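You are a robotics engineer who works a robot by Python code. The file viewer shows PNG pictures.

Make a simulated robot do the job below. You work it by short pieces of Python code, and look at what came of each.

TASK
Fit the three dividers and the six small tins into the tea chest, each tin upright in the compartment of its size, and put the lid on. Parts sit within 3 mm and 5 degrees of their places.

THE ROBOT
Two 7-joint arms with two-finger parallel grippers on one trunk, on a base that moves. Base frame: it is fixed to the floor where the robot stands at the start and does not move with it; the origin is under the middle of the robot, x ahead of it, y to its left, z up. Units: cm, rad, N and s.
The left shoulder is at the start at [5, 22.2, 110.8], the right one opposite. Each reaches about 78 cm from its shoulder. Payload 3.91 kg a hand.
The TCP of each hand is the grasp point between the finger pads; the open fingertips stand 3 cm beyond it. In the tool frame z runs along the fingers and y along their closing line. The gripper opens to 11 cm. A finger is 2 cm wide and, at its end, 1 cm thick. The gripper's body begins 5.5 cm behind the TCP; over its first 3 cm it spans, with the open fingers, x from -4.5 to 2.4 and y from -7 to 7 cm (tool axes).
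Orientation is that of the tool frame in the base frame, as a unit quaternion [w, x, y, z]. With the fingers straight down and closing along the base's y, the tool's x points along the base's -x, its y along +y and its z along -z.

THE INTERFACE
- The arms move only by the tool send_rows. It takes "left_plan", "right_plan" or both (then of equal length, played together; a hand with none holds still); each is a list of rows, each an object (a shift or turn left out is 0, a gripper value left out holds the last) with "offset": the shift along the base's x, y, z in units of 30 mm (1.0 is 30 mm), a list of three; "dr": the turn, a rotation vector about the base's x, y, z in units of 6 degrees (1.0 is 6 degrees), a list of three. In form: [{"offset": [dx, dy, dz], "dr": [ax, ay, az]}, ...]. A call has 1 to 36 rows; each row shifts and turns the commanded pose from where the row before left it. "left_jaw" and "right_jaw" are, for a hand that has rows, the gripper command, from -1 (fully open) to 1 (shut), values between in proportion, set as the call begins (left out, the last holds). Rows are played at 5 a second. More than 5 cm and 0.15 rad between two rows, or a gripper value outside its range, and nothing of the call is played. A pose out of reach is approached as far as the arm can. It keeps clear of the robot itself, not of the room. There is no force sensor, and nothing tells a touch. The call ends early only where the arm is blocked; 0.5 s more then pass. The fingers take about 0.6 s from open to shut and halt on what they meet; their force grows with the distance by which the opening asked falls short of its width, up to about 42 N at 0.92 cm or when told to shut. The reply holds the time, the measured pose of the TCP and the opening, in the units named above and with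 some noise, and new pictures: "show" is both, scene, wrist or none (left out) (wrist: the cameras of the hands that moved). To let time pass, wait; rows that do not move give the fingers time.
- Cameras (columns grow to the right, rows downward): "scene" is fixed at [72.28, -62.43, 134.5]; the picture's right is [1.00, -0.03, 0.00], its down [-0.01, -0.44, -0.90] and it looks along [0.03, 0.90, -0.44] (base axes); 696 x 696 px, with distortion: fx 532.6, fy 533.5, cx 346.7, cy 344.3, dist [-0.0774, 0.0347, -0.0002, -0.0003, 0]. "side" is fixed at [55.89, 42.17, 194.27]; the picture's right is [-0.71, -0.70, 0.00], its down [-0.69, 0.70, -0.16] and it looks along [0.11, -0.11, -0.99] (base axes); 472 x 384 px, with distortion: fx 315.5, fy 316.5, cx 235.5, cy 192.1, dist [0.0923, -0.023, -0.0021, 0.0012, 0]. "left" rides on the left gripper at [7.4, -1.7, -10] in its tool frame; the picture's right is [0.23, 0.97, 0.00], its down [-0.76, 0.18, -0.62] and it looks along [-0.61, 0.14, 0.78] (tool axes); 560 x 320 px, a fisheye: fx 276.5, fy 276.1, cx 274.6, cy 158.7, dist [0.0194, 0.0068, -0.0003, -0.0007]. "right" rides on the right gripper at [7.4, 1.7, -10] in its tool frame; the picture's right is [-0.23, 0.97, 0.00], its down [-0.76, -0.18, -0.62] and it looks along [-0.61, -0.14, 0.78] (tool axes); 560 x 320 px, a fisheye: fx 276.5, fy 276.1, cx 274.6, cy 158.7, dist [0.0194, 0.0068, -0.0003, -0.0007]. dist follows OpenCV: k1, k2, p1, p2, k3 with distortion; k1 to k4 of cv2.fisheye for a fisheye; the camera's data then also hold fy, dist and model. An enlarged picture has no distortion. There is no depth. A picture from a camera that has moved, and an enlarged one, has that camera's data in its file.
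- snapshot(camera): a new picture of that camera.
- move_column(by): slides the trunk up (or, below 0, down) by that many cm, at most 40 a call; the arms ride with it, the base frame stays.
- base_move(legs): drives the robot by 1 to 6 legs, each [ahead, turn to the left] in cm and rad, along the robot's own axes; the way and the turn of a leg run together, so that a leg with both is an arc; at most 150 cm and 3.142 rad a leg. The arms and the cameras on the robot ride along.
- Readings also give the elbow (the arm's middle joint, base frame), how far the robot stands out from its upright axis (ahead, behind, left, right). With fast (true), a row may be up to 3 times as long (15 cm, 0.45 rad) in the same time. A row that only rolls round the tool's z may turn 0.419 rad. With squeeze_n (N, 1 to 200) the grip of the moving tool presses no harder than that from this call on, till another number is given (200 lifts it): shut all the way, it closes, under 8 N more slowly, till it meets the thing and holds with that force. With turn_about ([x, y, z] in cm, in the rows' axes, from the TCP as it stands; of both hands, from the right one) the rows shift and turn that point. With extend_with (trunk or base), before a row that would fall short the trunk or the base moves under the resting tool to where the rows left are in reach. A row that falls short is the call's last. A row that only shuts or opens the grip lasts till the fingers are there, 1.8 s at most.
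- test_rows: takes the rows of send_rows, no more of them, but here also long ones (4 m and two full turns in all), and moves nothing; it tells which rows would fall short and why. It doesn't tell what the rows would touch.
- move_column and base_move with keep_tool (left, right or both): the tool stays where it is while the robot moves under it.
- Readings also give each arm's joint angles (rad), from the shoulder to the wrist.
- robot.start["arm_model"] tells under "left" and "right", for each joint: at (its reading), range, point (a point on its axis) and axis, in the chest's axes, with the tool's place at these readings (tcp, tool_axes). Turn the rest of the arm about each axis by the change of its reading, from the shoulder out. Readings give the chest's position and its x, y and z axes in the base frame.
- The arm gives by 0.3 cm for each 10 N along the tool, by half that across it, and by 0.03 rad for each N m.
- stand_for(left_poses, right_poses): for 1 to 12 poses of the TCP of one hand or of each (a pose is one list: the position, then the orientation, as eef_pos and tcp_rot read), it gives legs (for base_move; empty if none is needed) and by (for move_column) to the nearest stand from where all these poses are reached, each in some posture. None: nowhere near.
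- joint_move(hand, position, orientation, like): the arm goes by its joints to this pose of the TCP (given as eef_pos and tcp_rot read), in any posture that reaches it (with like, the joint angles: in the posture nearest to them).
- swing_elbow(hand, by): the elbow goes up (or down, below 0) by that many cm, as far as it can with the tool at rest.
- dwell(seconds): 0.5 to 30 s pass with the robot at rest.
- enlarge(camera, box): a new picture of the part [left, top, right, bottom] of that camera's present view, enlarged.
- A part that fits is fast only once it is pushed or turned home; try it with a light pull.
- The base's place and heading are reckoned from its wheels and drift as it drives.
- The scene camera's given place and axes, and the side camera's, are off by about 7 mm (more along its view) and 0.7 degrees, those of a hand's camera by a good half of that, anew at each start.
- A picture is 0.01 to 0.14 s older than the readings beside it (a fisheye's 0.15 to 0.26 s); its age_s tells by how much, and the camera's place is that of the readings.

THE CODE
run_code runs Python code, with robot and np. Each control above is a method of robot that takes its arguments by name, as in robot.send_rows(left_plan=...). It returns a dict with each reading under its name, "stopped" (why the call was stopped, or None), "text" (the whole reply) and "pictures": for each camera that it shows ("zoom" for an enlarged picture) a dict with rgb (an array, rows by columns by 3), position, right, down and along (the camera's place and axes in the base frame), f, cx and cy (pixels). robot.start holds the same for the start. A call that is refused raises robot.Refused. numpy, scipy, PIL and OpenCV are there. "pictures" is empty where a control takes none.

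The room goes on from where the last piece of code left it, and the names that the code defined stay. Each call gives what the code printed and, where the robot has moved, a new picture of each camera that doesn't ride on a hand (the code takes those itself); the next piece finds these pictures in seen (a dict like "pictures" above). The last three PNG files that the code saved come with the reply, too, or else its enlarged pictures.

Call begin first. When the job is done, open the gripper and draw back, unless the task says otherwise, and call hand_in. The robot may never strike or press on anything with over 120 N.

Request:
begin()

```text
The code runs in /workdir/runs/start0.
time: 0.0
left_eef_pos: [31.76, 37.2, 101.87]
left_tcp_rot: [0.0, -0.001, 1.0, 0.0]
left_grip_width: 10.99
left_joint angles: [0.056, 1.827, 0.161, 2.11, 1.902, -1.62, 0.562]
left_elbow: [6.75, 51.0, 118.61]
right_eef_pos: [40.12, 4.91, 109.69]
right_tcp_rot: [-0.001, 0.0, 1.0, 0.0]
right_grip_width: 10.97
right_joint angles: [1.901, 0.056, -1.382, 1.374, -1.278, 1.829, -1.754]
right_elbow: [33.32, -22.16, 120.63]
trunk travel left (down, up): [-35.0, 13.2]
robot x, y, heading: [0.02, 0.05, -0.002]
stands out: [44.5, 29.3, 57.9, 29.3]
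chest position: [-0.01, -0.04, 110.82]
chest axes: [[1.0, 0.0, 0.0], [0.0, 1.0, 0.0], [0.0, 0.0, 1.0]]
at 0 s; pictures: scene, side
```

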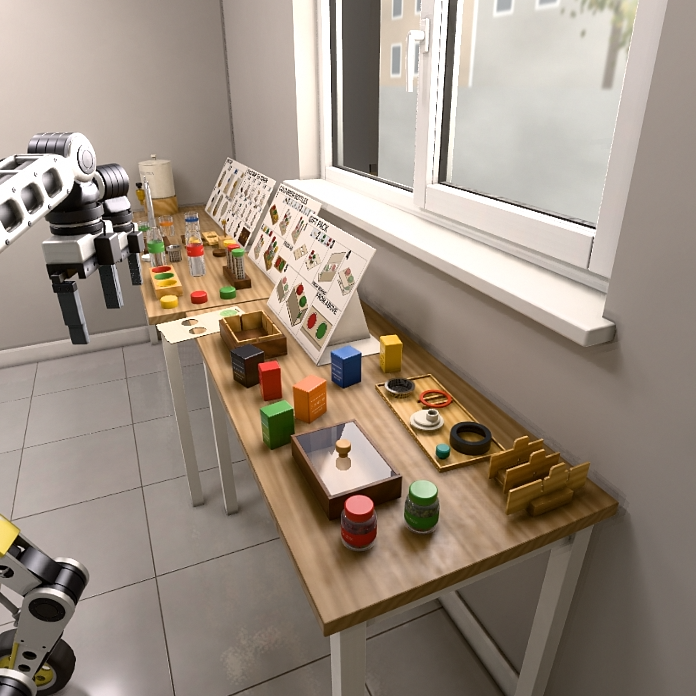

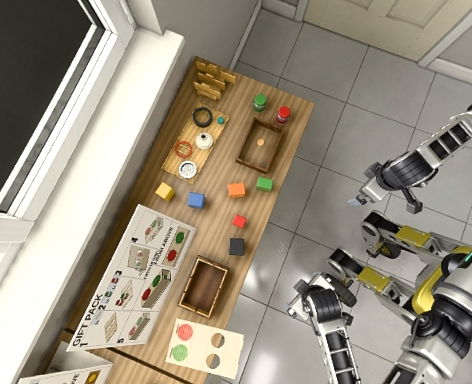

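```python
print(robot.start.keys())
for k,v in robot.start.items():
    if k not in('pictures',): print(k,v)
from PIL import Image
def save(p,name):
    Image.fromarray(p['rgb']).save(name)
for k,p in robot.start['pictures'].items():
    print(k,{a:b for a,b in p.items() if a!='rgb'})
r=robot.enlarge(camera='scene',box=[200,280,420,500]); save(r['pictures']['zoom'],'a.png'); print({a:b for a,b in r['pictures']['zoom'].items() if a!='rgb'})
r=robot.enlarge(camera='scene',box=[400,370,620,590]); save(r['pictures']['zoom'],'b.png')
r=robot.enlarge(camera='side',box=[140,50,320,330]); save(r['pictures']['zoom'],'c.png')
```

```text
dict_keys(['stopped', 'text', 'time', 'left_eef_pos', 'left_tcp_rot', 'left_grip_width', 'left_joint angles', 'left_elbow', 'right_eef_pos', 'right_tcp_rot', 'right_grip_width', 'right_joint angles', 'right_elbow', 'trunk travel left (down, up)', 'robot x, y, heading', 'stands out', 'chest position', 'chest axes', 'pictures', 'arm_model'])
stopped None
text time: 0.0
left_eef_pos: [31.76, 37.2, 101.87]
left_tcp_rot: [0.0, -0.001, 1.0, 0.0]
left_grip_width: 10.99
left_joint angles: [0.056, 1.827, 0.161, 2.11, 1.902, -1.62, 0.562]
left_elbow: [6.75, 51.0, 118.61]
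right_eef_pos: [40.12, 4.91, 109.69]
right_tcp_rot: [-0.001, 0.0, 1.0, 0.0]
right_grip_width: 10.97
right_joint angles: [1.901, 0.056, -1.382, 1.374, -1.278, 1.829, -1.754]
right_elbow: [33.32, -22.16, 120.63]
trunk travel left (down, up): [-35.0, 13.2]
robot x, y, heading: [0.02, 0.05, -0.002]
stands out: [44.5, 29.3, 57.9, 29.3]
chest position: [-0.01, -0.04, 110.82]
chest axes: [[1.0, 0.0, 0.0], [0.0, 1.0, 0.0], [0.0, 0.0, 1.0]]
time 0.0
left_eef_pos [31.76, 37.2, 101.87]
left_tcp_rot [0.0, -0.001, 1.0, 0.0]
left_grip_width 10.99
left_joint angles [0.056, 1.827, 0.161, 2.11, 1.902, -1.62, 0.562]
left_elbow [6.75, 51.0, 118.61]
right_eef_pos [40.12, 4.91, 109.69]
right_tcp_rot [-0.001, 0.0, 1.0, 0.0]
right_grip_width 10.97
right_joint angles [1.901, 0.056, -1.382, 1.374, -1.278, 1.829, -1.754]
right_elbow [33.32, -22.16, 120.63]
trunk travel left (down, up) [-35.0, 13.2]
robot x, y, heading [0.02, 0.05, -0.002]
stands out [44.5, 29.3, 57.9, 29.3]
chest position [-0.01, -0.04, 110.82]
chest axes [[1.0, 0.0, 0.0], [0.0, 1.0, 0.0], [0.0, 0.0, 1.0]]
arm_model {'left': {'at': [0.0555, 1.82806, 0.16057, 2.1094, 1.90258, -1.61967, 0.562], 'range': [[-1.15192, 2.96706], [-0.40143, 2.56563], [-2.56563, 2.56563], [0.03491, 2.51327], [-2.86234, 2.86234], [-2.00713, 2.00713], [-3.00197, 3.00197]], 'point': [[5.0, 15.78, 0.0], [5.0, 22.22, 0.0], [4.87, 30.86, 2.27], [6.53, 50.92, 7.98], [15.31, 47.65, 9.08], [31.87, 37.25, 10.04], [31.88, 37.25, 4.54]], 'axis': [[0.0, -1.0, 0.0], [0.9985, 0.0, 0.0554], [0.0141, -0.9671, -0.254], [0.2126, 0.2511, -0.9443], [-0.8459, 0.5311, -0.0492], [-0.5317, -0.8469, -0.0001], [-0.0003, 0.0001, 1.0]], 'slides': [False, False, False, False, False, False, False], 'tcp': [31.88, 37.25, -8.96], 'tool_axes': [[-1.0, -0.0014, -0.0003], [-0.0014, 1.0, -0.0001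], [0.0003, -0.0001, -1.0]]}, 'right': {'at': [1.90049, 0.05637, -1.38178, 1.3734, -1.27828, 1.82911, -1.75458], 'range': [[-1.15192, 2.96706], [-0.40143, 2.56563], [-2.56563, 2.56563], [0.03491, 2.51327], [-2.86234, 2.86234], [-2.00713, 2.00713], [-3.00197, 3.00197]], 'point': [[5.0, -15.78, 0.0], [5.0, -22.22, 0.0], [13.43, -22.73, 2.89], [33.1, -21.94, 10.01], [36.58, -13.67, 12.92], [40.05, 4.94, 17.92], [40.05, 4.94, 12.42]], 'axis': [[0.0, -1.0, 0.0], [0.3238, 0.0, -0.9461], [0.9446, -0.0564, 0.3233], [-0.3281, -0.1876, 0.9258], [0.1769, 0.9506, 0.2553], [-0.9831, 0.1829, 0.0001], [-0.0001, -0.0001, -1.0]], 'slides': [False, False, False, False, False, False, False], 'tcp': [40.04, 4.94, -1.08], 'tool_axes': [[-1.0, 0.0002, 0.0001], [0.0002, 1.0, -0.0001], [-0.0001, -0.0001, -1.0]]}}
scene {'position': array([ 72.28, -62.43, 134.5 ]), 'right': array([ 0.9996, -0.0289,  0.    ]), 'down': array([-0.0127, -0.4401, -0.8978]), 'along': array([ 0.026 ,  0.8975, -0.4403]), 'f': 532.6, 'cx': 346.7, 'cy': 344.3, 'fy': 533.5, 'dist': array([-0.0774,  0.0347, -0.0002, -0.0003,  0.    ]), 'model': 'radial', 'age_s': 0.093}
right {'position': array([ 32.71,   6.66, 119.69]), 'right': array([ 2.273e-01,  9.738e-01, -2.000e-04]), 'down': array([ 0.7624, -0.1778,  0.6223]), 'along': array([ 0.606 , -0.1416, -0.7827]), 'f': 276.5, 'cx': 274.6, 'cy': 158.7, 'fy': 276.1, 'dist': array([ 0.0194,  0.0068, -0.0003, -0.0007]), 'model': 'fisheye', 'age_s': 0.241}
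left {'position': array([ 24.49,  35.67, 111.98]), 'right': array([-0.2273,  0.9738, -0.0011]), 'down': array([0.7614, 0.1783, 0.6233]), 'along': array([ 0.6071,  0.1408, -0.782 ]), 'f': 276.5, 'cx': 274.6, 'cy': 158.7, 'fy': 276.1, 'dist': array([ 0.0194,  0.0068, -0.0003, -0.0007]), 'model': 'fisheye', 'age_s': 0.173}
side {'position': array([ 55.89,  42.17, 194.27]), 'right': array([-0.7121, -0.7021,  0.    ]), 'down': array([-0.6935,  0.7034, -0.1555]), 'along': array([ 0.1091, -0.1107, -0.9878]), 'f': 315.5, 'cx': 235.5, 'cy': 192.1, 'fy': 316.5, 'dist': array([ 0.0923, -0.023 , -0.0021,  0.0012,  0.    ]), 'model': 'radial', 'age_s': 0.058}
{'position': array([ 72.28, -62.43, 134.5 ]), 'right': array([ 0.9996, -0.0289,  0.    ]), 'down': array([-0.0127, -0.4401, -0.8978]), 'along': array([ 0.026 ,  0.8975, -0.4403]), 'f': 1667.4, 'cx': 464.5, 'cy': 202.7, 'age_s': 0.093}
at 0 s; pictures: a.png, b.png, c.png
```

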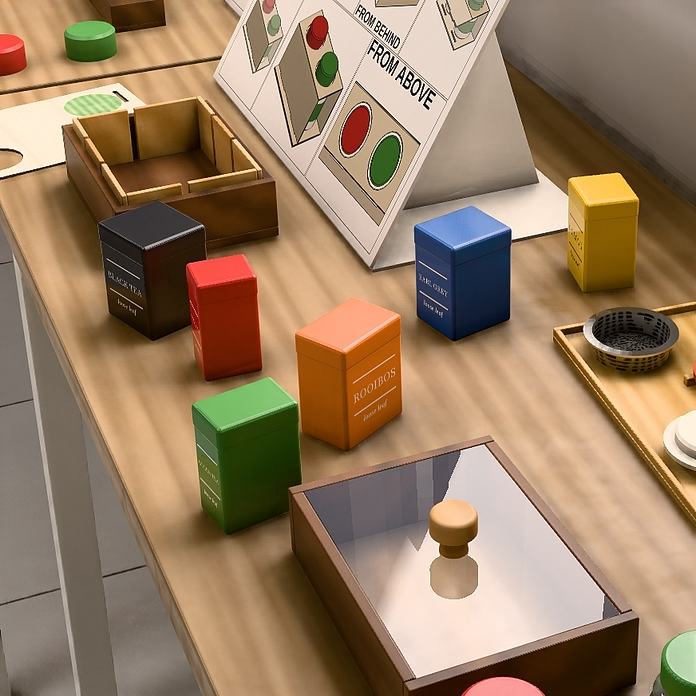

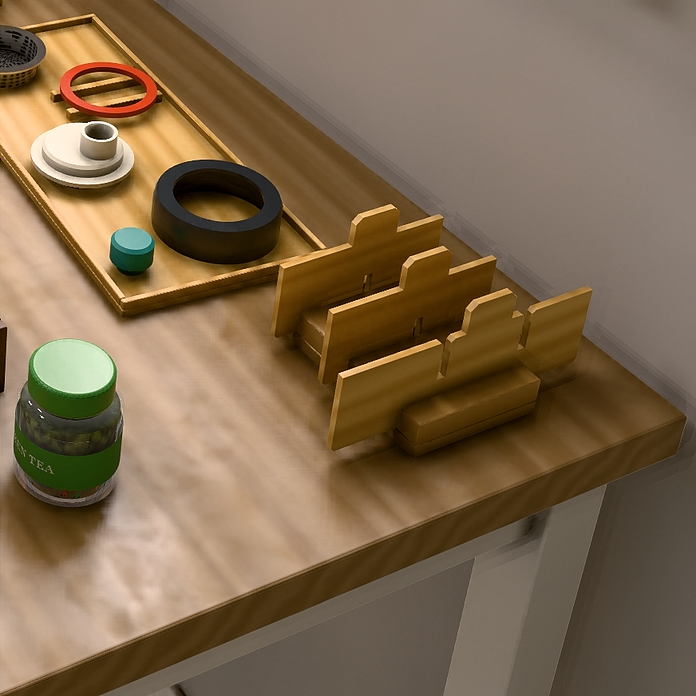

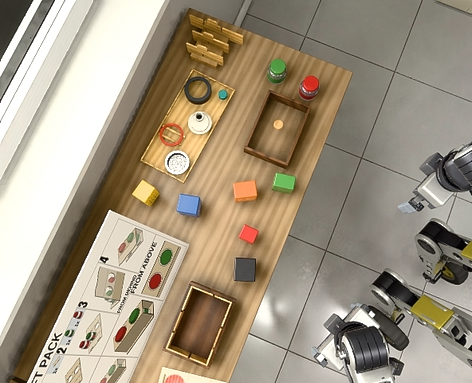

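```python
r=robot.enlarge(camera='scene',box=[190,140,390,380]); save(r['pictures']['zoom'],'a.png')
r=robot.enlarge(camera='scene',box=[205,285,305,385]); save(r['pictures']['zoom'],'b.png')
r=robot.enlarge(camera='side',box=[165,245,245,325]); save(r['pictures']['zoom'],'c.png')
```

```text
at 0 s; pictures: a.png, b.png, c.png
```

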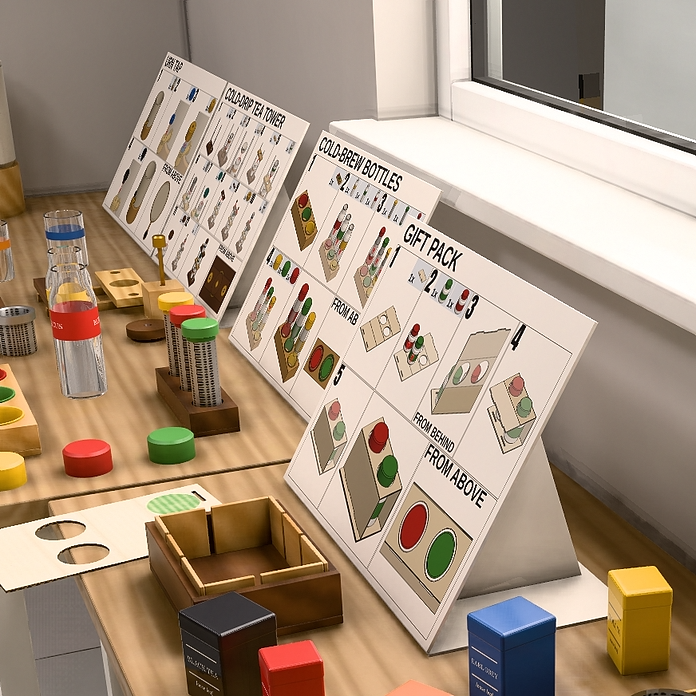

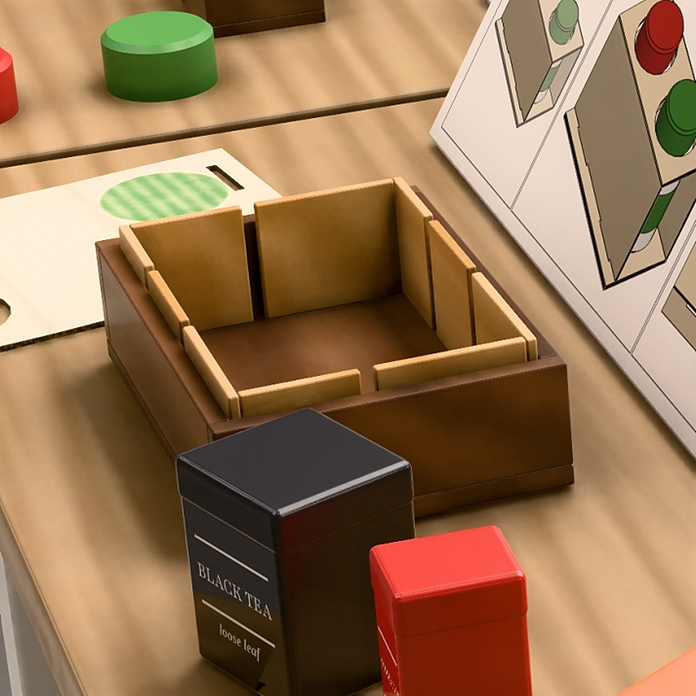

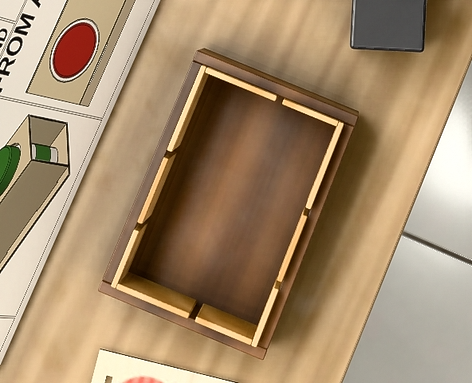

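```python
import cv2
from scipy.spatial.transform import Rotation as Rot
def ray(p,u,v):
    f=p['f']; fy=p.get('fy',f)
    K=np.array([[f,0,p['cx']],[0,fy,p['cy']],[0,0,1.]])
    pt=np.array([[[u,v]]],float)
    if p.get('model')=='fisheye':
        x,y=cv2.fisheye.undistortPoints(pt,K,np.array(p['dist'],float))[0,0]
    elif 'dist' in p and p['dist'] is not None:
        x,y=cv2.undistortPoints(pt,K,np.array(p['dist'],float))[0,0]
    else:
        x,y=(u-p['cx'])/f,(v-p['cy'])/fy
    d=x*np.array(p['right'])+y*np.array(p['down'])+np.array(p['along'])
    return np.array(p['position'],float),d/np.linalg.norm(d)
def onz(p,u,v,z):
    o,d=ray(p,u,v); return o+d*(z-o[2])/d[2]
def proj(p,X):
    X=np.atleast_2d(np.array(X,float))
    R=np.array([p['right'],p['down'],p['along']])
    c=(X-np.array(p['position']))@R.T
    f=p['f']; fy=p.get('fy',f)
    K=np.array([[f,0,p['cx']],[0,fy,p['cy']],[0,0,1.]])
    if p.get('model')=='fisheye':
        return cv2.fisheye.projectPoints(c.reshape(-1,1,3),np.zeros(3),np.zeros(3),K,np.array(p['dist'],float))[0].reshape(-1,2)
    d=np.array(p['dist'],float) if p.get('dist') is not None else np.zeros(5)
    return cv2.projectPoints(c.reshape(-1,1,3),np.zeros(3),np.zeros(3),K,d)[0].reshape(-1,2)
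def tri(*obs):
    A=np.zeros((3,3));b=np.zeros(3);rs=[]
    for p,u,v in obs:
        o,d=ray(p,u,v);M=np.eye(3)-np.outer(d,d);A+=M;b+=M@o;rs.append((o,M))
    X=np.linalg.solve(A,b)
    return X,[round(float(np.linalg.norm(M@(X-o))),2) for o,M in rs]
np.set_printoptions(precision=2,suppress=True,linewidth=150)
SC=robot.start['pictures']['scene'];SD=robot.start['pictures']['side']
print('table corner near',tri((SC,324,624),(SD,314,102)))
print('table corner far',tri((SC,618,503),(SD,196,57)))
print('knob',tri((SC,343,443),(SD,260,142)))
for n,a,b in [('red jar',(359,504),(284,113)),('green jar',(422,489),(260,101)),('green',(277,408),(265,183)),('orange',(310,384),(236,189)),('red',(269,366),(239,221)),('black',(247,352),(237,246)),('blue',(346,352),(196,199)),('yellow',(391,340),(163,190))]:
    print(n,tri((SC,*a),(SD,*b)))
save(robot.start['pictures']['left'],'a.png');save(robot.start['pictures']['right'],'b.png')
r=robot.enlarge(camera='side',box=[180,50,250,110]); save(r['pictures']['zoom'],'c.png')
```

```text
table corner near (array([ 71.48, -18.9 ,  74.31]), [0.79, 0.79])
table corner far (array([118.74,   0.86,  74.28]), [0.47, 0.47])
knob (array([74.42,  9.7 , 81.  ]), [0.67, 0.67])
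red jar (array([76.09, -4.64, 80.82]), [0.38, 0.38])
green jar (array([85.7 , -1.71, 80.79]), [0.49, 0.49])
green (array([62.52, 19.59, 81.63]), [0.54, 0.54])
orange (array([68.35, 28.52, 81.39]), [0.68, 0.68])
red (array([59.51, 35.96, 81.48]), [0.65, 0.65])
black (array([53.93, 42.69, 81.4 ]), [0.61, 0.61])
blue (array([75.87, 41.27, 81.92]), [0.76, 0.76])
yellow (array([86.48, 47.32, 81.85]), [0.89, 0.89])
at 0 s; pictures: a.png, b.png, c.png
```

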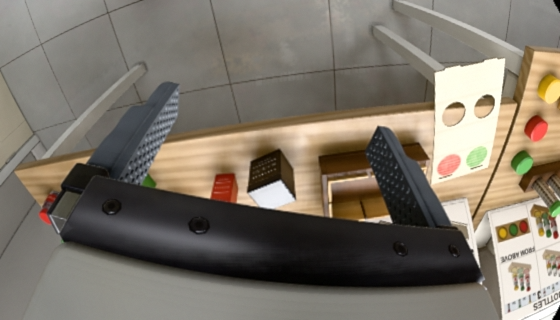

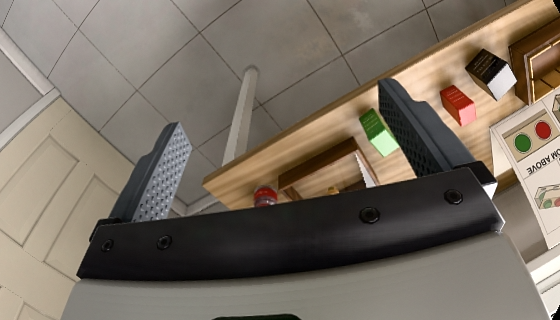

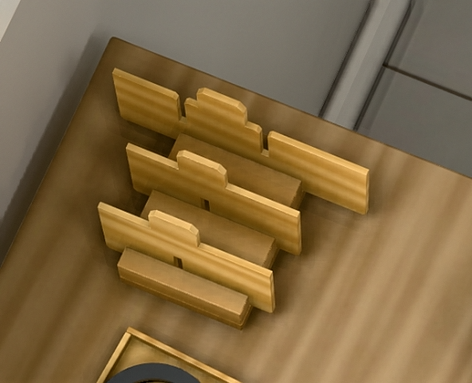

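```python
import time
r=robot.enlarge(camera='side',box=[270,170,472,384]); save(r['pictures']['zoom'],'a.png')
r=robot.enlarge(camera='scene',box=[0,330,366,696]); save(r['pictures']['zoom'],'b.png')
for n,px in [('front edge',(314,102)),('front edge',(280,182)),('front edge',(245,270)),('front edge',(217,340))]:
    print(n,onz(SD,*px,74.3))
for px in [(290,22),(345,20),(400,50),(470,75)]: print('floor',onz(SD,*px,0))
print('chest',onz(SD,204,286,79),'rack',onz(SD,214,78,80))
print('knee',tri((SC,62,585),(SD,376,220)))
print('legs',onz(SC,198,503,0),onz(SC,228,511,0))
```

```text
front edge [ 72.28 -18.83  74.3 ]
front edge [59.67 13.87 74.3 ]
front edge [46.28 46.93 74.3 ]
front edge [36.78 70.89 74.3 ]
floor [131.27 -85.46   0.  ]
floor [ 106.14 -111.03    0.  ]
floor [  66.69 -119.46    0.  ]
floor [  24.55 -135.39    0.  ]
chest [53.14 60.72 79.  ] rack [105.36   3.75  80.  ]
knee (array([24.55, -3.36, 62.95]), [3.12, 3.12])
legs [23.02 83.89  0.  ] [34.53 79.69  0.  ]
at 0 s; pictures: a.png, b.png
```

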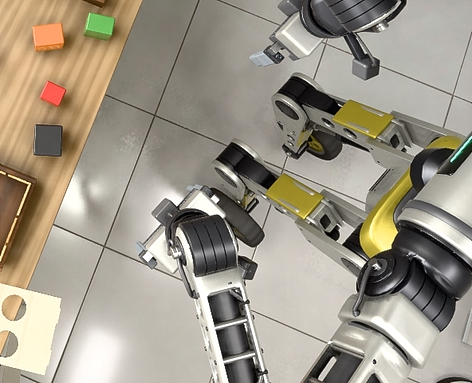

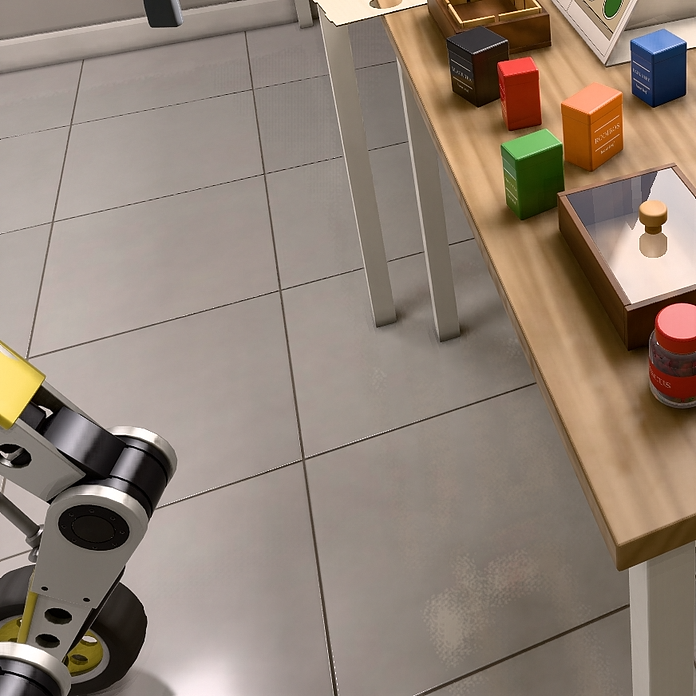

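```python
TH=np.radians(22.0);O=np.array([71.9,-18.9])
def T2B(u,v,z): return np.array([O[0]+u*np.cos(TH)-v*np.sin(TH),O[1]+u*np.sin(TH)+v*np.cos(TH),z])
def B2T(X):
    X=np.array(X,float);d=X[...,:2]-O
    return np.stack([d[...,0]*np.cos(TH)+d[...,1]*np.sin(TH),-d[...,0]*np.sin(TH)+d[...,1]*np.cos(TH),X[...,2]],-1)
R0=np.diag([-1.,1,-1])
def Rz(a): return Rot.from_euler('z',a,degrees=True).as_matrix()
def Ry(a): return Rot.from_euler('y',a,degrees=True).as_matrix()
def Rx(a): return Rot.from_euler('x',a,degrees=True).as_matrix()
def ori(yaw,tilt=0,roll=0):
    # yaw in base frame (deg); tilt>0: fingers point ahead (along yaw)
    return Rz(yaw)@Ry(-tilt)@Rx(roll)@R0
def R2q(R):
    x,y,z,w=Rot.from_matrix(R).as_quat();return [w,x,y,z]
def q2R(q): return Rot.from_quat([q[1],q[2],q[3],q[0]]).as_matrix()
def pose(P,R): return [float(a) for a in list(P)+R2q(R)]
print(ori(0,30)[:,2])
for n,X in dict(rack=[105.4,3.75,80],chest=[53.1,60.7,79],yellow=[86.5,47.3,82],knob=[74.4,9.7,81]).items(): print(n,B2T(X))
for tilt in (0,20,30):
    ps=[pose(T2B(39.5,5,83),ori(22,tilt)),pose(T2B(39.5,5,92),ori(22,tilt)),pose(T2B(12.4,81,82),ori(22+90,tilt)),pose(T2B(12.4,84,82),ori(22,tilt)),pose(T2B(12.4,84,92),ori(22,tilt))]
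    r=robot.stand_for(right_poses=ps);print(tilt,r['text'])
```

```text
[ 0.5   0.   -0.87]
rack [39.55  8.45 80.  ]
chest [12.39 80.85 79.  ]
yellow [38.34 55.91 82.  ]
knob [13.03 25.58 81.  ]
0 legs: [[0.0, 0.197], [38.24, 0.0], [0.0, 1.374]]
by: -10.0
20 legs: [[0.0, 0.644], [37.5, 0.0], [0.0, 0.403]]
by: 0.0
30 legs: [[0.0, 0.644], [37.5, 0.0], [0.0, 0.403]]
by: 0.0
at 0 s; pictures: scene, side
```

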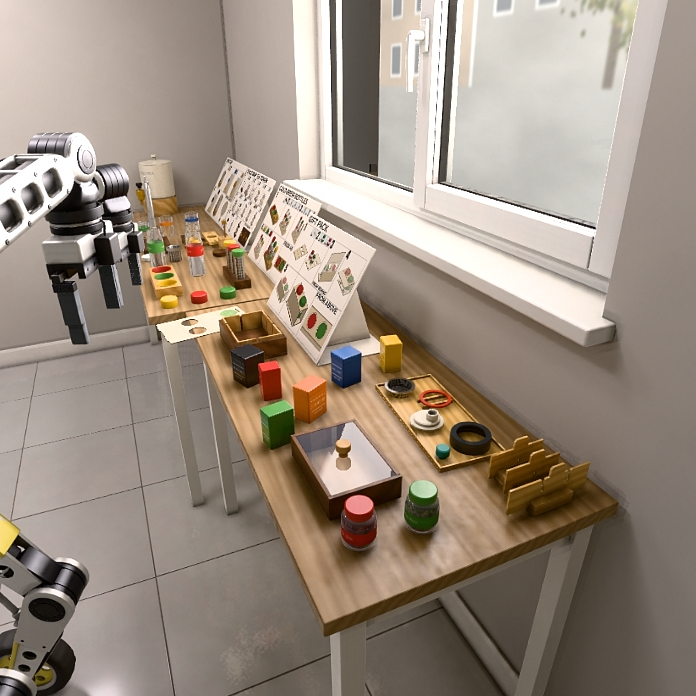

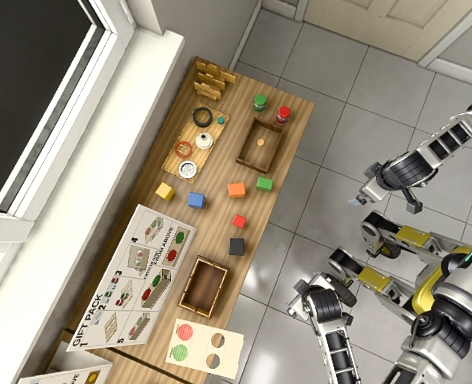

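```python
r=robot.base_move(legs=[[0,float(np.radians(31))],[30,0]])
print(r['text'])
r=robot.enlarge(camera='scene',box=[0,330,366,696]); save(r['pictures']['zoom'],'b.png')
```

```text
time: 3.7
left_eef_pos: [33.89, 64.16, 101.87]
left_tcp_rot: [0.0, -0.27, 0.963, 0.0]
left_grip_width: 10.99
left_joint angles: [0.052, 1.831, 0.162, 2.108, 1.904, -1.618, 0.562]
left_elbow: [5.23, 62.76, 119.02]
right_eef_pos: [57.65, 40.68, 109.73]
right_tcp_rot: [0.0, -0.27, 0.963, 0.0]
right_grip_width: 10.97
right_joint angles: [1.901, 0.058, -1.381, 1.374, -1.278, 1.829, -1.754]
right_elbow: [65.8, 14.27, 120.92]
trunk travel left (down, up): [-35.0, 13.2]
robot x, y, heading: [26.14, 15.75, 0.548]
stands out: [44.5, 29.3, 57.9, 29.3]
chest position: [26.08, 15.82, 110.8]
chest axes: [[0.8539, 0.5205, 0.0004], [-0.5205, 0.8539, 0.0], [-0.0003, -0.0002, 1.0]]
at 4 s; pictures: scene, side, b.png
```

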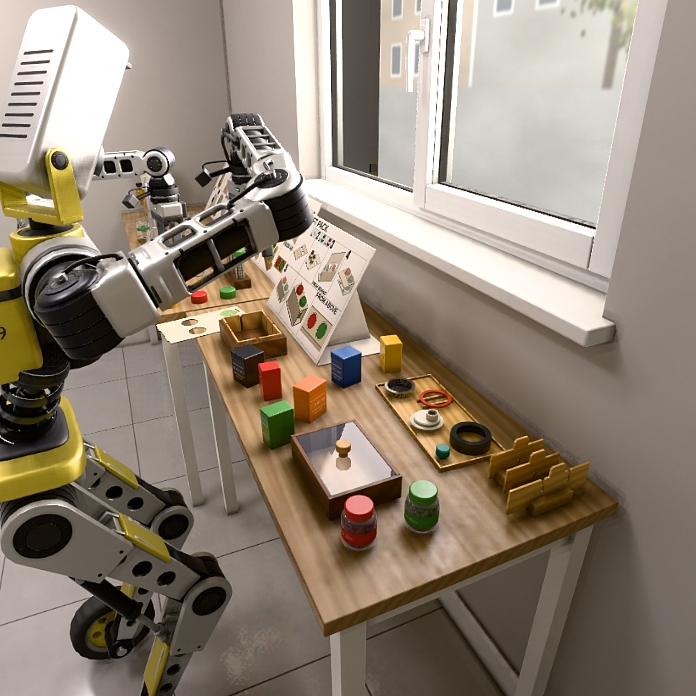

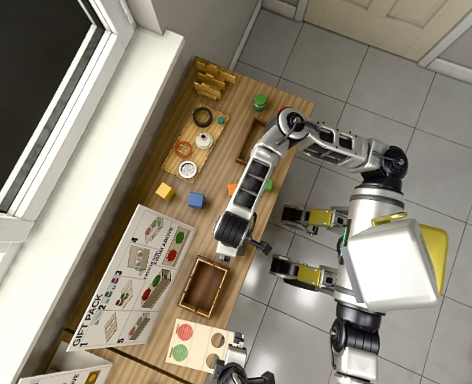

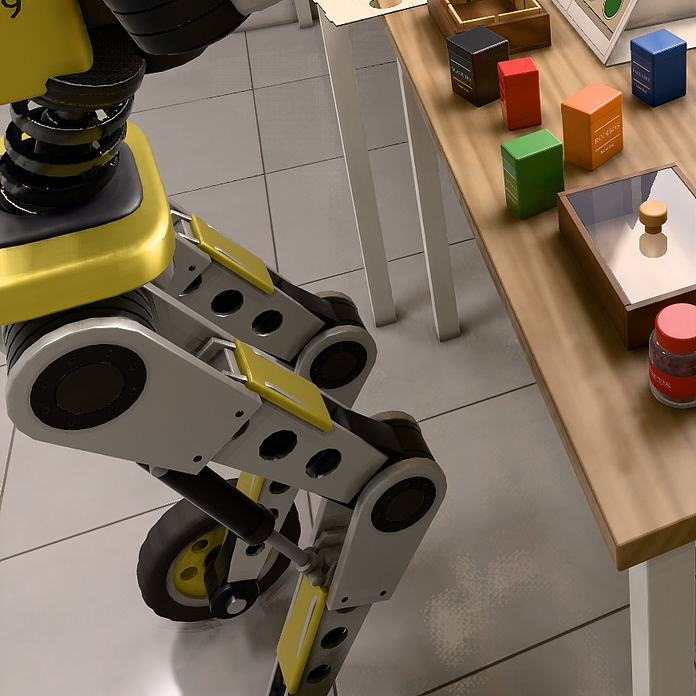

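```python
r=robot.base_move(legs=[[7,0],[0,float(np.radians(28))]])
print(r['text'])
print(B2T(r['robot x, y, heading']))
r=robot.enlarge(camera='scene',box=[0,330,366,696]); save(r['pictures']['zoom'],'b.png')
```

```text
time: 6.3
left_eef_pos: [16.41, 65.86, 101.82]
left_tcp_rot: [0.0, -0.495, 0.869, 0.0]
left_grip_width: 10.99
left_joint angles: [0.052, 1.831, 0.162, 2.11, 1.904, -1.618, 0.564]
left_elbow: [-8.13, 51.28, 118.72]
right_eef_pos: [48.36, 56.39, 109.67]
right_tcp_rot: [0.0, -0.493, 0.87, 0.0]
right_grip_width: 10.97
right_joint angles: [1.901, 0.056, -1.382, 1.372, -1.279, 1.829, -1.756]
right_elbow: [67.98, 36.63, 120.58]
trunk travel left (down, up): [-35.0, 13.2]
robot x, y, heading: [31.85, 19.38, 1.036]
stands out: [44.6, 29.3, 57.9, 29.3]
chest position: [32.0, 19.39, 110.87]
chest axes: [[0.5125, 0.8587, 0.0001], [-0.8587, 0.5125, -0.0001], [-0.0001, 0.0, 1.0]]
[-22.79  50.5    1.04]
at 6 s; pictures: scene, side, b.png
```

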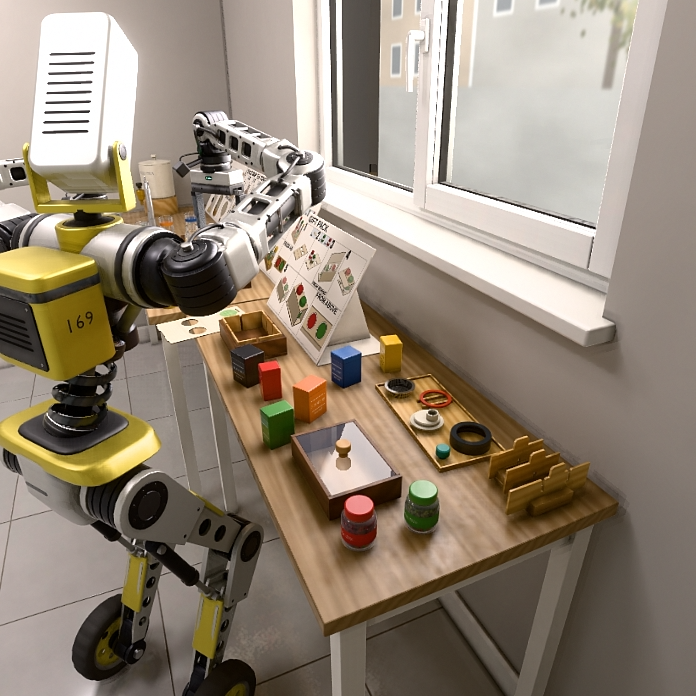

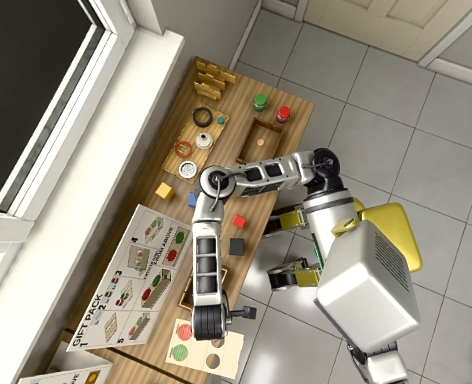

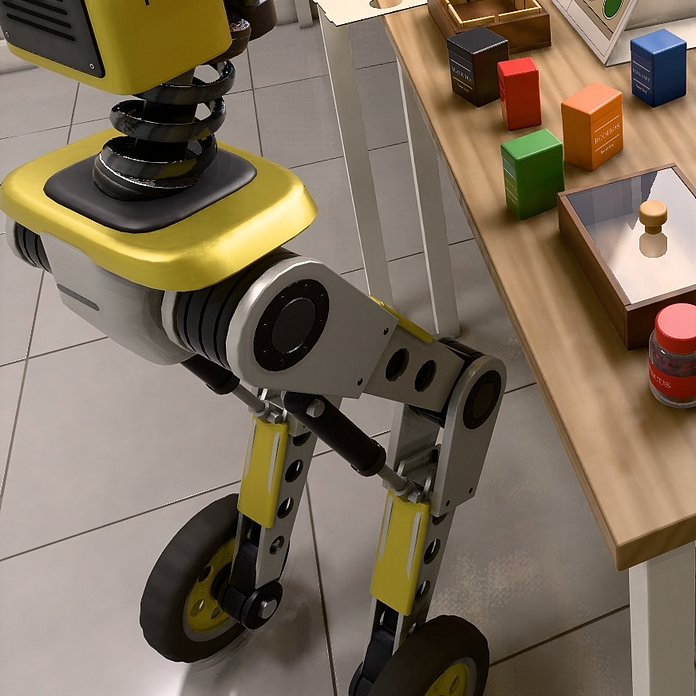

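```python
LAST={}
def upd(r):
    LAST.update({k:v for k,v in r.items() if k not in('pictures',)});return r
def cur(h): return np.array(LAST[h+'_eef_pos'],float),q2R(LAST[h+'_tcp_rot'])
def mkrows(P0,Ra,P1,Rb,step=2.0,astep=6.0,nmin=1):
    d=np.array(P1,float)-P0;rv=Rot.from_matrix(Rb@Ra.T).as_rotvec()
    n=int(max(nmin,np.ceil(np.linalg.norm(d)/step),np.ceil(np.degrees(np.linalg.norm(rv))/astep)))
    return [{'offset':[float(a) for a in d/n/3],'dr':[float(a) for a in np.degrees(rv)/n/6]} for _ in range(n)]
def test(h,poses):
    P,R=cur(h);rows=[]
    for P1,R1 in poses:
        rows+=mkrows(P,R,P1,R1,step=400,astep=170);P,R=np.array(P1,float),R1
    return robot.test_rows(**{h+'_plan':rows})['text']
upd(r)
rs=[robot.snapshot(camera='right') for i in range(6)]
print(rs[0].keys())
for q in rs: print(q.get('right_eef_pos'),q.get('right_tcp_rot'),q['pictures']['right']['position'],q['pictures']['right']['along'],q['pictures']['right']['age_s'])
save(rs[0]['pictures']['right'],'a.png')
for tilt in (0,15):
    print(tilt,test('right',[(T2B(15,60,100),ori(22,tilt)),(T2B(30,30,95),ori(22,tilt)),(T2B(39.5,5,92),ori(22,tilt)),(T2B(39.5,5,82),ori(22,tilt))]))
    print(tilt,test('right',[(T2B(12.4,81,100),ori(112,tilt)),(T2B(12.4,81,80),ori(112,tilt)),(T2B(12.4,84,90),ori(22,tilt)),(T2B(12.4,84,80),ori(22,tilt))]))
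```

```text
dict_keys(['stopped', 'text', 'taken', 'pictures'])
None None [ 43.25  50.92 119.73] [ 0.43  0.45 -0.78] 0.236
None None [ 43.25  50.92 119.73] [ 0.43  0.45 -0.78] 0.236
None None [ 43.25  50.92 119.73] [ 0.43  0.45 -0.78] 0.236
None None [ 43.25  50.92 119.73] [ 0.43  0.45 -0.78] 0.236
None None [ 43.25  50.92 119.73] [ 0.43  0.45 -0.78] 0.236
None None [ 43.25  50.92 119.73] [ 0.43  0.45 -0.78] 0.236
Traceback (most recent call last):
  File "code8", line 21, in <module>
    print(tilt,test('right',[(T2B(15,60,100),ori(22,tilt)),(T2B(30,30,95),ori(22,tilt)),(T2B(39.5,5,92),ori(22,tilt)),(T2B(39.5,5,82),ori(22,tilt))]))
               ~~~~^^^^^^^^^^^^^^^^^^^^^^^^^^^^^^^^^^^^^^^^^^^^^^^^^^^^^^^^^^^^^^^^^^^^^^^^^^^^^^^^^^^^^^^^^^^^^^^^^^^^^^^^^^^^^^^^^^^^^^^^^^^^^^^^^^
  File "code8", line 11, in test
    P,R=cur(h);rows=[]
        ~~~^^^
  File "code8", line 5, in cur
    def cur(h): return np.array(LAST[h+'_eef_pos'],float),q2R(LAST[h+'_tcp_rot'])
                                ~~~~^^^^^^^^^^^^^^
KeyError: 'right_eef_pos'
at 6 s; pictures: a.png
```

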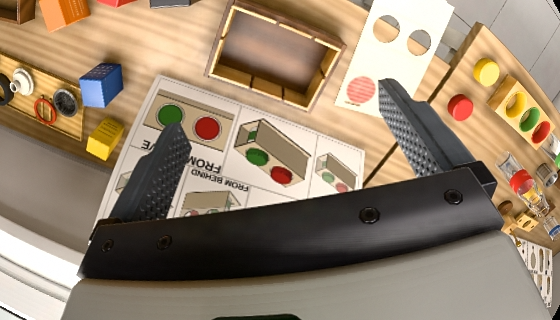

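```python
np.set_printoptions(precision=3,suppress=True,linewidth=150)
for i in range(6):
    q=upd(robot.dwell(seconds=0.5)); s=robot.snapshot(camera='right')['pictures']['right']
    print(q['right_eef_pos'],q['right_tcp_rot'],q['chest position'],q['right_joint angles'],s['position'],s['along'])
for tilt in (0,15):
    print(tilt,test('right',[(T2B(15,60,100),ori(22,tilt)),(T2B(30,30,95),ori(22,tilt)),(T2B(39.5,5,92),ori(22,tilt)),(T2B(39.5,5,82),ori(22,tilt))]))
    print(tilt,test('right',[(T2B(12.4,81,100),ori(112,tilt)),(T2B(12.4,81,80),ori(112,tilt)),(T2B(12.4,84,90),ori(22,tilt)),(T2B(12.4,84,80),ori(22,tilt))]))
```

```text
[48.36, 56.39, 109.66] [0.001, -0.493, 0.87, 0.0] [32.01, 19.39, 110.87] [1.901, 0.056, -1.382, 1.372, -1.279, 1.829, -1.756] [ 43.26  50.93 119.72] [ 0.433  0.447 -0.782]
[48.36, 56.4, 109.66] [0.001, -0.493, 0.87, 0.0] [32.01, 19.39, 110.87] [1.901, 0.056, -1.382, 1.372, -1.279, 1.829, -1.756] [ 43.25  50.93 119.72] [ 0.433  0.447 -0.782]
[48.35, 56.4, 109.66] [0.001, -0.493, 0.87, 0.0] [32.01, 19.39, 110.87] [1.901, 0.056, -1.382, 1.372, -1.279, 1.829, -1.756] [ 43.25  50.93 119.72] [ 0.433  0.448 -0.782]
[48.35, 56.4, 109.66] [0.001, -0.493, 0.87, 0.0] [32.01, 19.39, 110.87] [1.901, 0.056, -1.382, 1.372, -1.279, 1.829, -1.756] [ 43.25  50.93 119.72] [ 0.433  0.448 -0.782]
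[48.35, 56.4, 109.66] [0.001, -0.493, 0.87, 0.0] [32.01, 19.39, 110.87] [1.901, 0.056, -1.382, 1.372, -1.279, 1.829, -1.756] [ 43.25  50.93 119.72] [ 0.433  0.448 -0.782]
[48.35, 56.4, 109.66] [0.001, -0.493, 0.87, 0.0] [32.01, 19.39, 110.87] [1.901, 0.056, -1.382, 1.372, -1.279, 1.829, -1.756] [ 43.25  50.93 119.72] [ 0.433  0.448 -0.782]
0 right hand would fall short: row 3, 4 (row 3: joint 7 at its end (1 is at the shoulder); short by 6.3 cm and 0.0 rad; another posture of the arm reaches the last pose; with extend_with the robot looks for a place from which the rows are in reach)
0 every row is in reach
15 right hand would fall short: row 3, 4 (row 3: joint 7 at its end (1 is at the shoulder); short by 4.5 cm and 0.0 rad; another posture of the arm reaches the last pose; with extend_with the robot looks for a place from which the rows are in reach)
15 every row is in reach
at 9 s; pictures: scene, side
```

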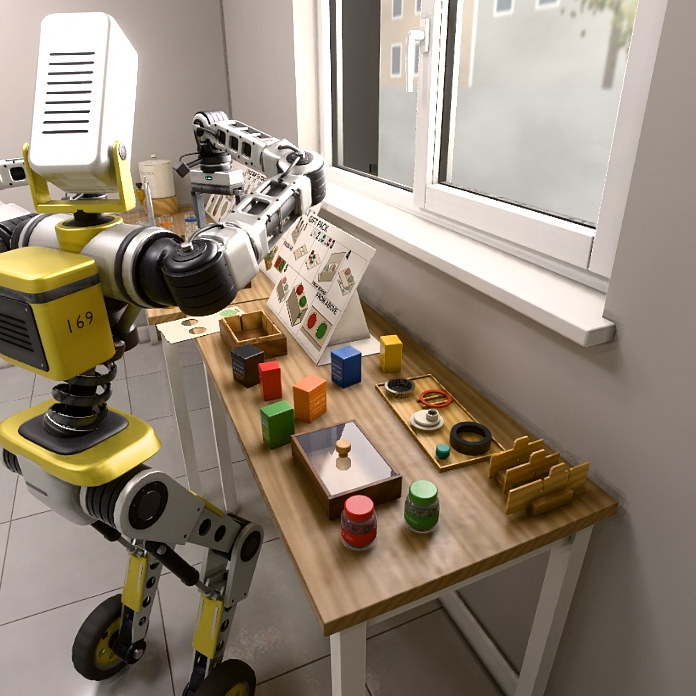

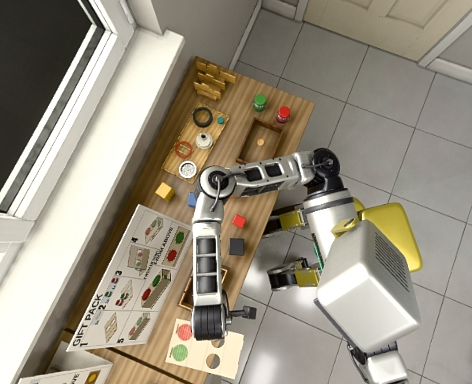

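```python
from scipy.optimize import least_squares
AM=robot.start['arm_model']
def fk(h,q,full=False):
    m=AM[h];R=np.eye(3);t=np.zeros(3);pts=[]
    for i in range(7):
        a=np.array(m['axis'][i]);p=np.array(m['point'][i]);pts.append(R@p+t)
        Ri=Rot.from_rotvec(a/np.linalg.norm(a)*(q[i]-m['at'][i])).as_matrix()
        t=t+R@(p-Ri@p);R=R@Ri
    P=R@np.array(m['tcp'])+t;Rt=R@np.array(m['tool_axes']).T
    C=np.array(LAST['chest axes']).T;c=np.array(LAST['chest position'])
    if full: return C@P+c,C@Rt,[C@p+c for p in pts]
    return C@P+c,C@Rt
print(fk('right',LAST['right_joint angles']),cur('right'))
def ik(h,P,R,q0,w=0.05,dz=0):
    rg=np.array(AM[h]['range']);q0=np.clip(q0,rg[:,0]+.02,rg[:,1]-.02)
    def f(q):
        p,r=fk(h,q);return np.r_[p+[0,0,dz]-P,20*Rot.from_matrix(r@R.T).as_rotvec(),w*(q-q0)]
    s=least_squares(f,q0,bounds=(rg[:,0]+.01,rg[:,1]-.01))
    return s.x,float(np.linalg.norm(s.fun[:6]))
qa=np.array(LAST['right_joint angles']);qb=qa.copy();qb[4]+=np.pi;qb[5]*=-1;qb[6]+=np.pi
for nm,q0 in(('A',qa),('B',qb)):
  for n,P,R in [('chest22',T2B(12.4,81,82),ori(22)),('chest112',T2B(12.4,81,82),ori(112)),('chest-68',T2B(12.4,81,82),ori(-68)),('chest202',T2B(12.4,81,82),ori(202)),('rack',T2B(39.5,5,82),ori(22)),('rack hi',T2B(39.5,5,90),ori(22)),('rack 202',T2B(39.5,8,82),ori(202)),('yellow',T2B(38.3,56,82),ori(22)),('green',T2B(6.7,39,82),ori(22)),('lid',T2B(13,25.6,82),ori(22))]:
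    q,e=ik('right',P,R,q0);print(nm,n,q,round(e,2),B2T(fk('right',q,True)[2][3]))
```

```text
(array([ 48.291,  56.346, 109.809]), array([[-0.512, -0.859,  0.   ],
       [-0.859,  0.512,  0.001],
       [-0.001,  0.   , -1.   ]])) (array([ 48.35,  56.4 , 109.66]), array([[-0.514, -0.858,  0.002],
       [-0.858,  0.514,  0.001],
       [-0.002, -0.001, -1.   ]]))
A chest22 [ 1.432  0.078 -1.711  1.269 -1.659  1.386 -1.284] 0.0 [ 18.494  53.311 106.463]
A chest112 [ 1.451  0.075 -1.74   1.268 -1.633  1.366 -2.853] 0.0 [ 18.496  53.428 106.971]
A chest-68 [ 1.387  0.083 -1.646  1.269 -1.72   1.432  0.282] 0.0 [ 18.414  53.081 105.281]
A chest202 [ 2.059 -0.16  -2.556  1.851 -2.222  0.37  -2.992] 10.82 [ 12.429  56.468 123.103]
A rack [ 1.751  1.748 -2.068  1.12  -1.57   1.222 -2.992] 3.58 [ 10.048  10.19  109.295]
A rack hi [ 1.377  1.791 -1.52   1.171 -1.571  1.415 -2.992] 3.54 [  9.053   9.592 111.843]
A rack 202 [ 0.904  1.185 -2.556  0.045 -2.852 -1.47  -2.992] 17.83 [ 18.014  19.296 102.006]
A yellow [ 1.428  0.846 -1.678  1.302 -1.606  1.34  -2.028] 0.0 [ 24.154  31.73  107.646]
A green [ 1.51   1.522 -2.134  2.503 -1.927  1.24  -1.471] 4.94 [ 15.132  13.997 109.608]
A lid [ 1.348  2.245 -1.941  2.47  -1.928  1.129 -2.214] 0.0 [ -3.921   6.121 113.94 ]
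B chest22 [ 1.432  0.078 -1.711  1.268  1.482 -1.386  1.857] 0.0 [ 18.493  53.313 106.465]
B chest112 [ 1.451  0.075 -1.74   1.268  1.508 -1.366  0.288] 0.0 [ 18.495  53.43  106.971]
B chest-68 [ 0.776 -0.193 -0.672  1.269  0.367 -1.979  2.992] 0.0 [ 7.65  54.224 91.288]
B chest202 [ 1.462  0.073 -1.755  1.268  1.523 -1.355 -1.282] 0.0 [ 18.496  53.487 107.251]
B rack [ 1.452  1.618 -1.934  0.831  1.913 -1.226 -0.199] 0.0 [ 13.086  12.229 110.107]
B rack hi [ 1.63   1.7   -1.693  0.913  1.604 -1.516 -0.138] 0.0 [ 11.297  10.931 110.512]
B rack 202 [ 1.883  1.737 -2.162  1.145  1.571 -1.265 -2.992] 2.3 [ 10.467  10.481 108.796]
B yellow [ 1.428  0.846 -1.678  1.301  1.535 -1.34   1.113] 0.0 [ 24.155  31.733 107.647]
B green [ 1.516  1.522 -2.14   2.503  1.215 -1.239  1.67 ] 4.93 [ 15.134  13.999 109.617]
B lid [ 1.348  2.245 -1.941  2.469  1.214 -1.129  0.927] 0.0 [ -3.918   6.121 113.939]
at 9 s; pictures: none, as the robot has not moved
```

```python
P=T2B(5,72,108);R=ori(22)
q,e=ik('right',P,R,qb);print(q,e)
r=upd(robot.joint_move(hand='right',position=[float(a) for a in P],orientation=[float(a) for a in R2q(R)],like=[float(a) for a in q]))
print(r['text'],P,R2q(R))
s=robot.snapshot(camera='right')['pictures']['right'];save(s,'a.png')
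```

```text
[ 1.946  0.255 -1.441  1.733  1.97  -1.724  2.182] 0.00016872225707383786
time: 14.9
left_eef_pos: [16.4, 65.86, 101.83]
left_tcp_rot: [0.0, -0.495, 0.869, 0.0]
left_grip_width: 10.99
left_joint angles: [0.052, 1.829, 0.162, 2.112, 1.902, -1.616, 0.564]
left_elbow: [-8.2, 50.76, 118.94]
right_eef_pos: [49.41, 49.82, 107.98]
right_tcp_rot: [0.001, -0.19, 0.982, -0.003]
right_grip_width: 10.97
right_joint angles: [1.937, 0.25, -1.429, 1.731, 1.963, -1.737, 2.19]
right_elbow: [72.41, 33.05, 121.76]
trunk travel left (down, up): [-35.0, 13.2]
robot x, y, heading: [31.85, 19.38, 1.036]
stands out: [40.3, 29.3, 57.9, 33.0]
chest position: [32.01, 19.41, 110.84]
chest axes: [[0.5122, 0.8589, -0.0001], [-0.8589, 0.5122, 0.0], [0.0, 0.0, 1.0]] [ 49.564  49.73  108.   ] [np.float64(0.0), np.float64(-0.1908089953765448), np.float64(0.981627183447664), np.float64(0.0)]
at 15 s; pictures: scene, side, a.png
```

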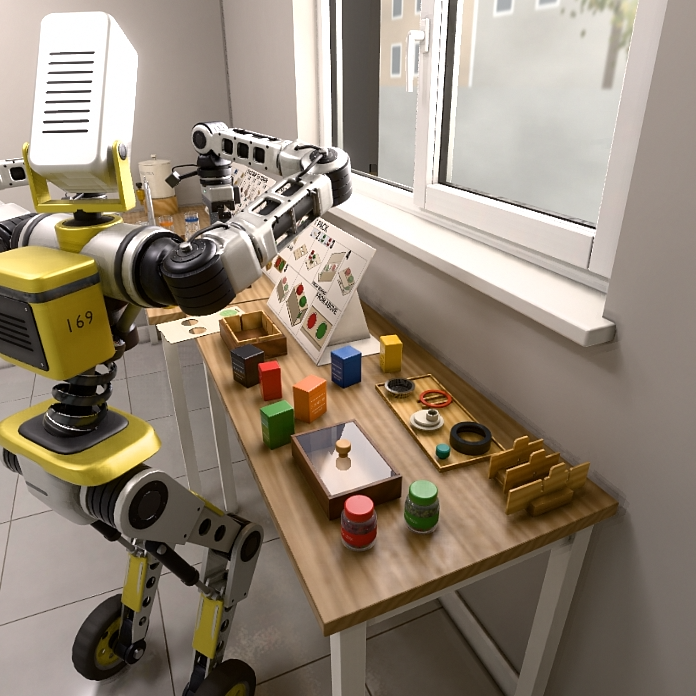

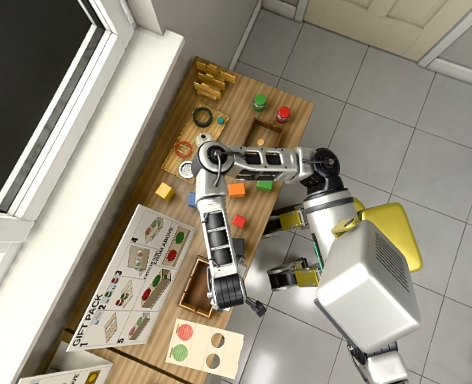

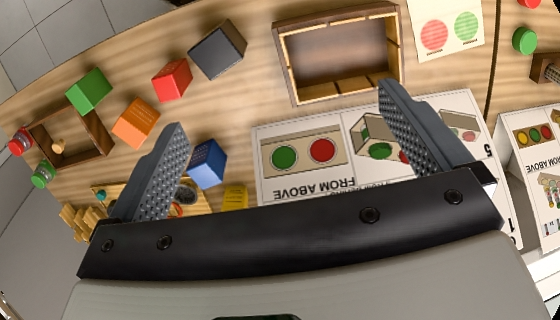

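```python
def send(h,rows,**kw):
    r=None
    for i in range(0,len(rows),36):
        r=upd(robot.send_rows(**{h+'_plan':rows[i:i+36]},**kw))
        if r['stopped']: print('STOPPED',r['stopped']);break
    return r
def perr(h,P,R):
    p,r=cur(h);return np.array(P)-p,np.degrees(Rot.from_matrix(R@r.T).as_rotvec())
def goto(h,P,R,step=2.5,astep=7,fix=0,verbose=True,**kw):
    p,r0=cur(h)
    r=send(h,mkrows(p,r0,P,R,step,astep),**kw)
    for i in range(fix):
        if r['stopped']: break
        dp,dr=perr(h,P,R)
        if np.linalg.norm(dp)<0.025 and np.linalg.norm(dr)<0.12: break
        p,r0=cur(h);r=send(h,mkrows(p,r0,P,R,step,astep))
    dp,dr=perr(h,P,R)
    if verbose: print(h,'at T',B2T(cur(h)[0]),'err',dp,dr,'w',LAST[h+'_grip_width'],'q',LAST[h+'_joint angles'],'elb',B2T(LAST[h+'_elbow']).round(0))
    return r
goto('right',T2B(10,80,93),ori(22),fix=1)
s=robot.snapshot(camera='right')['pictures']['right'];save(s,'a.png')
t=time.time()
z=robot.enlarge(camera='right',box=[180,0,400,126])['pictures']['zoom'];print(time.time()-t)
print({a:b for a,b in z.items() if a!='rgb'},z['rgb'].shape);print({a:b for a,b in s.items() if a!='rgb'})
save(z,'b.png')
z=robot.enlarge(camera='right',box=[200,40,293,133])['pictures']['zoom'];print({a:b for a,b in z.items() if a!='rgb'},z['rgb'].shape);save(z,'c.png')
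```

```text
right at T [10.011 79.93  93.05 ] err [-0.037  0.061 -0.05 ] [-0.272 -0.403  0.099] w 10.97 q [1.663, 0.119, -1.648, 1.442, 1.672, -1.511, 1.965] elb [ 19.  52. 113.]
1.3568181991577148
{'position': array([ 44.  ,  57.73, 103.17]), 'right': array([-0.154,  0.988,  0.002]), 'down': array([0.776, 0.12 , 0.619]), 'along': array([ 0.612,  0.097, -0.785]), 'f': 591.8, 'cx': 236.0, 'cy': 520.2, 'age_s': 0.244} (560, 560, 3)
{'position': array([ 44.  ,  57.73, 103.17]), 'right': array([-0.154,  0.988,  0.002]), 'down': array([0.776, 0.12 , 0.619]), 'along': array([ 0.612,  0.097, -0.785]), 'f': 276.5, 'cx': 274.6, 'cy': 158.7, 'fy': 276.1, 'dist': array([ 0.019,  0.007, -0.   , -0.001]), 'model': 'fisheye', 'age_s': 0.244}
{'position': array([ 44.  ,  57.73, 103.17]), 'right': array([-0.154,  0.988,  0.002]), 'down': array([0.776, 0.12 , 0.619]), 'along': array([ 0.612,  0.097, -0.785]), 'f': 1495.8, 'cx': 446.7, 'cy': 699.6, 'age_s': 0.244} (560, 560, 3)
at 17 s; pictures: scene, side, a.png, b.png, c.png
```

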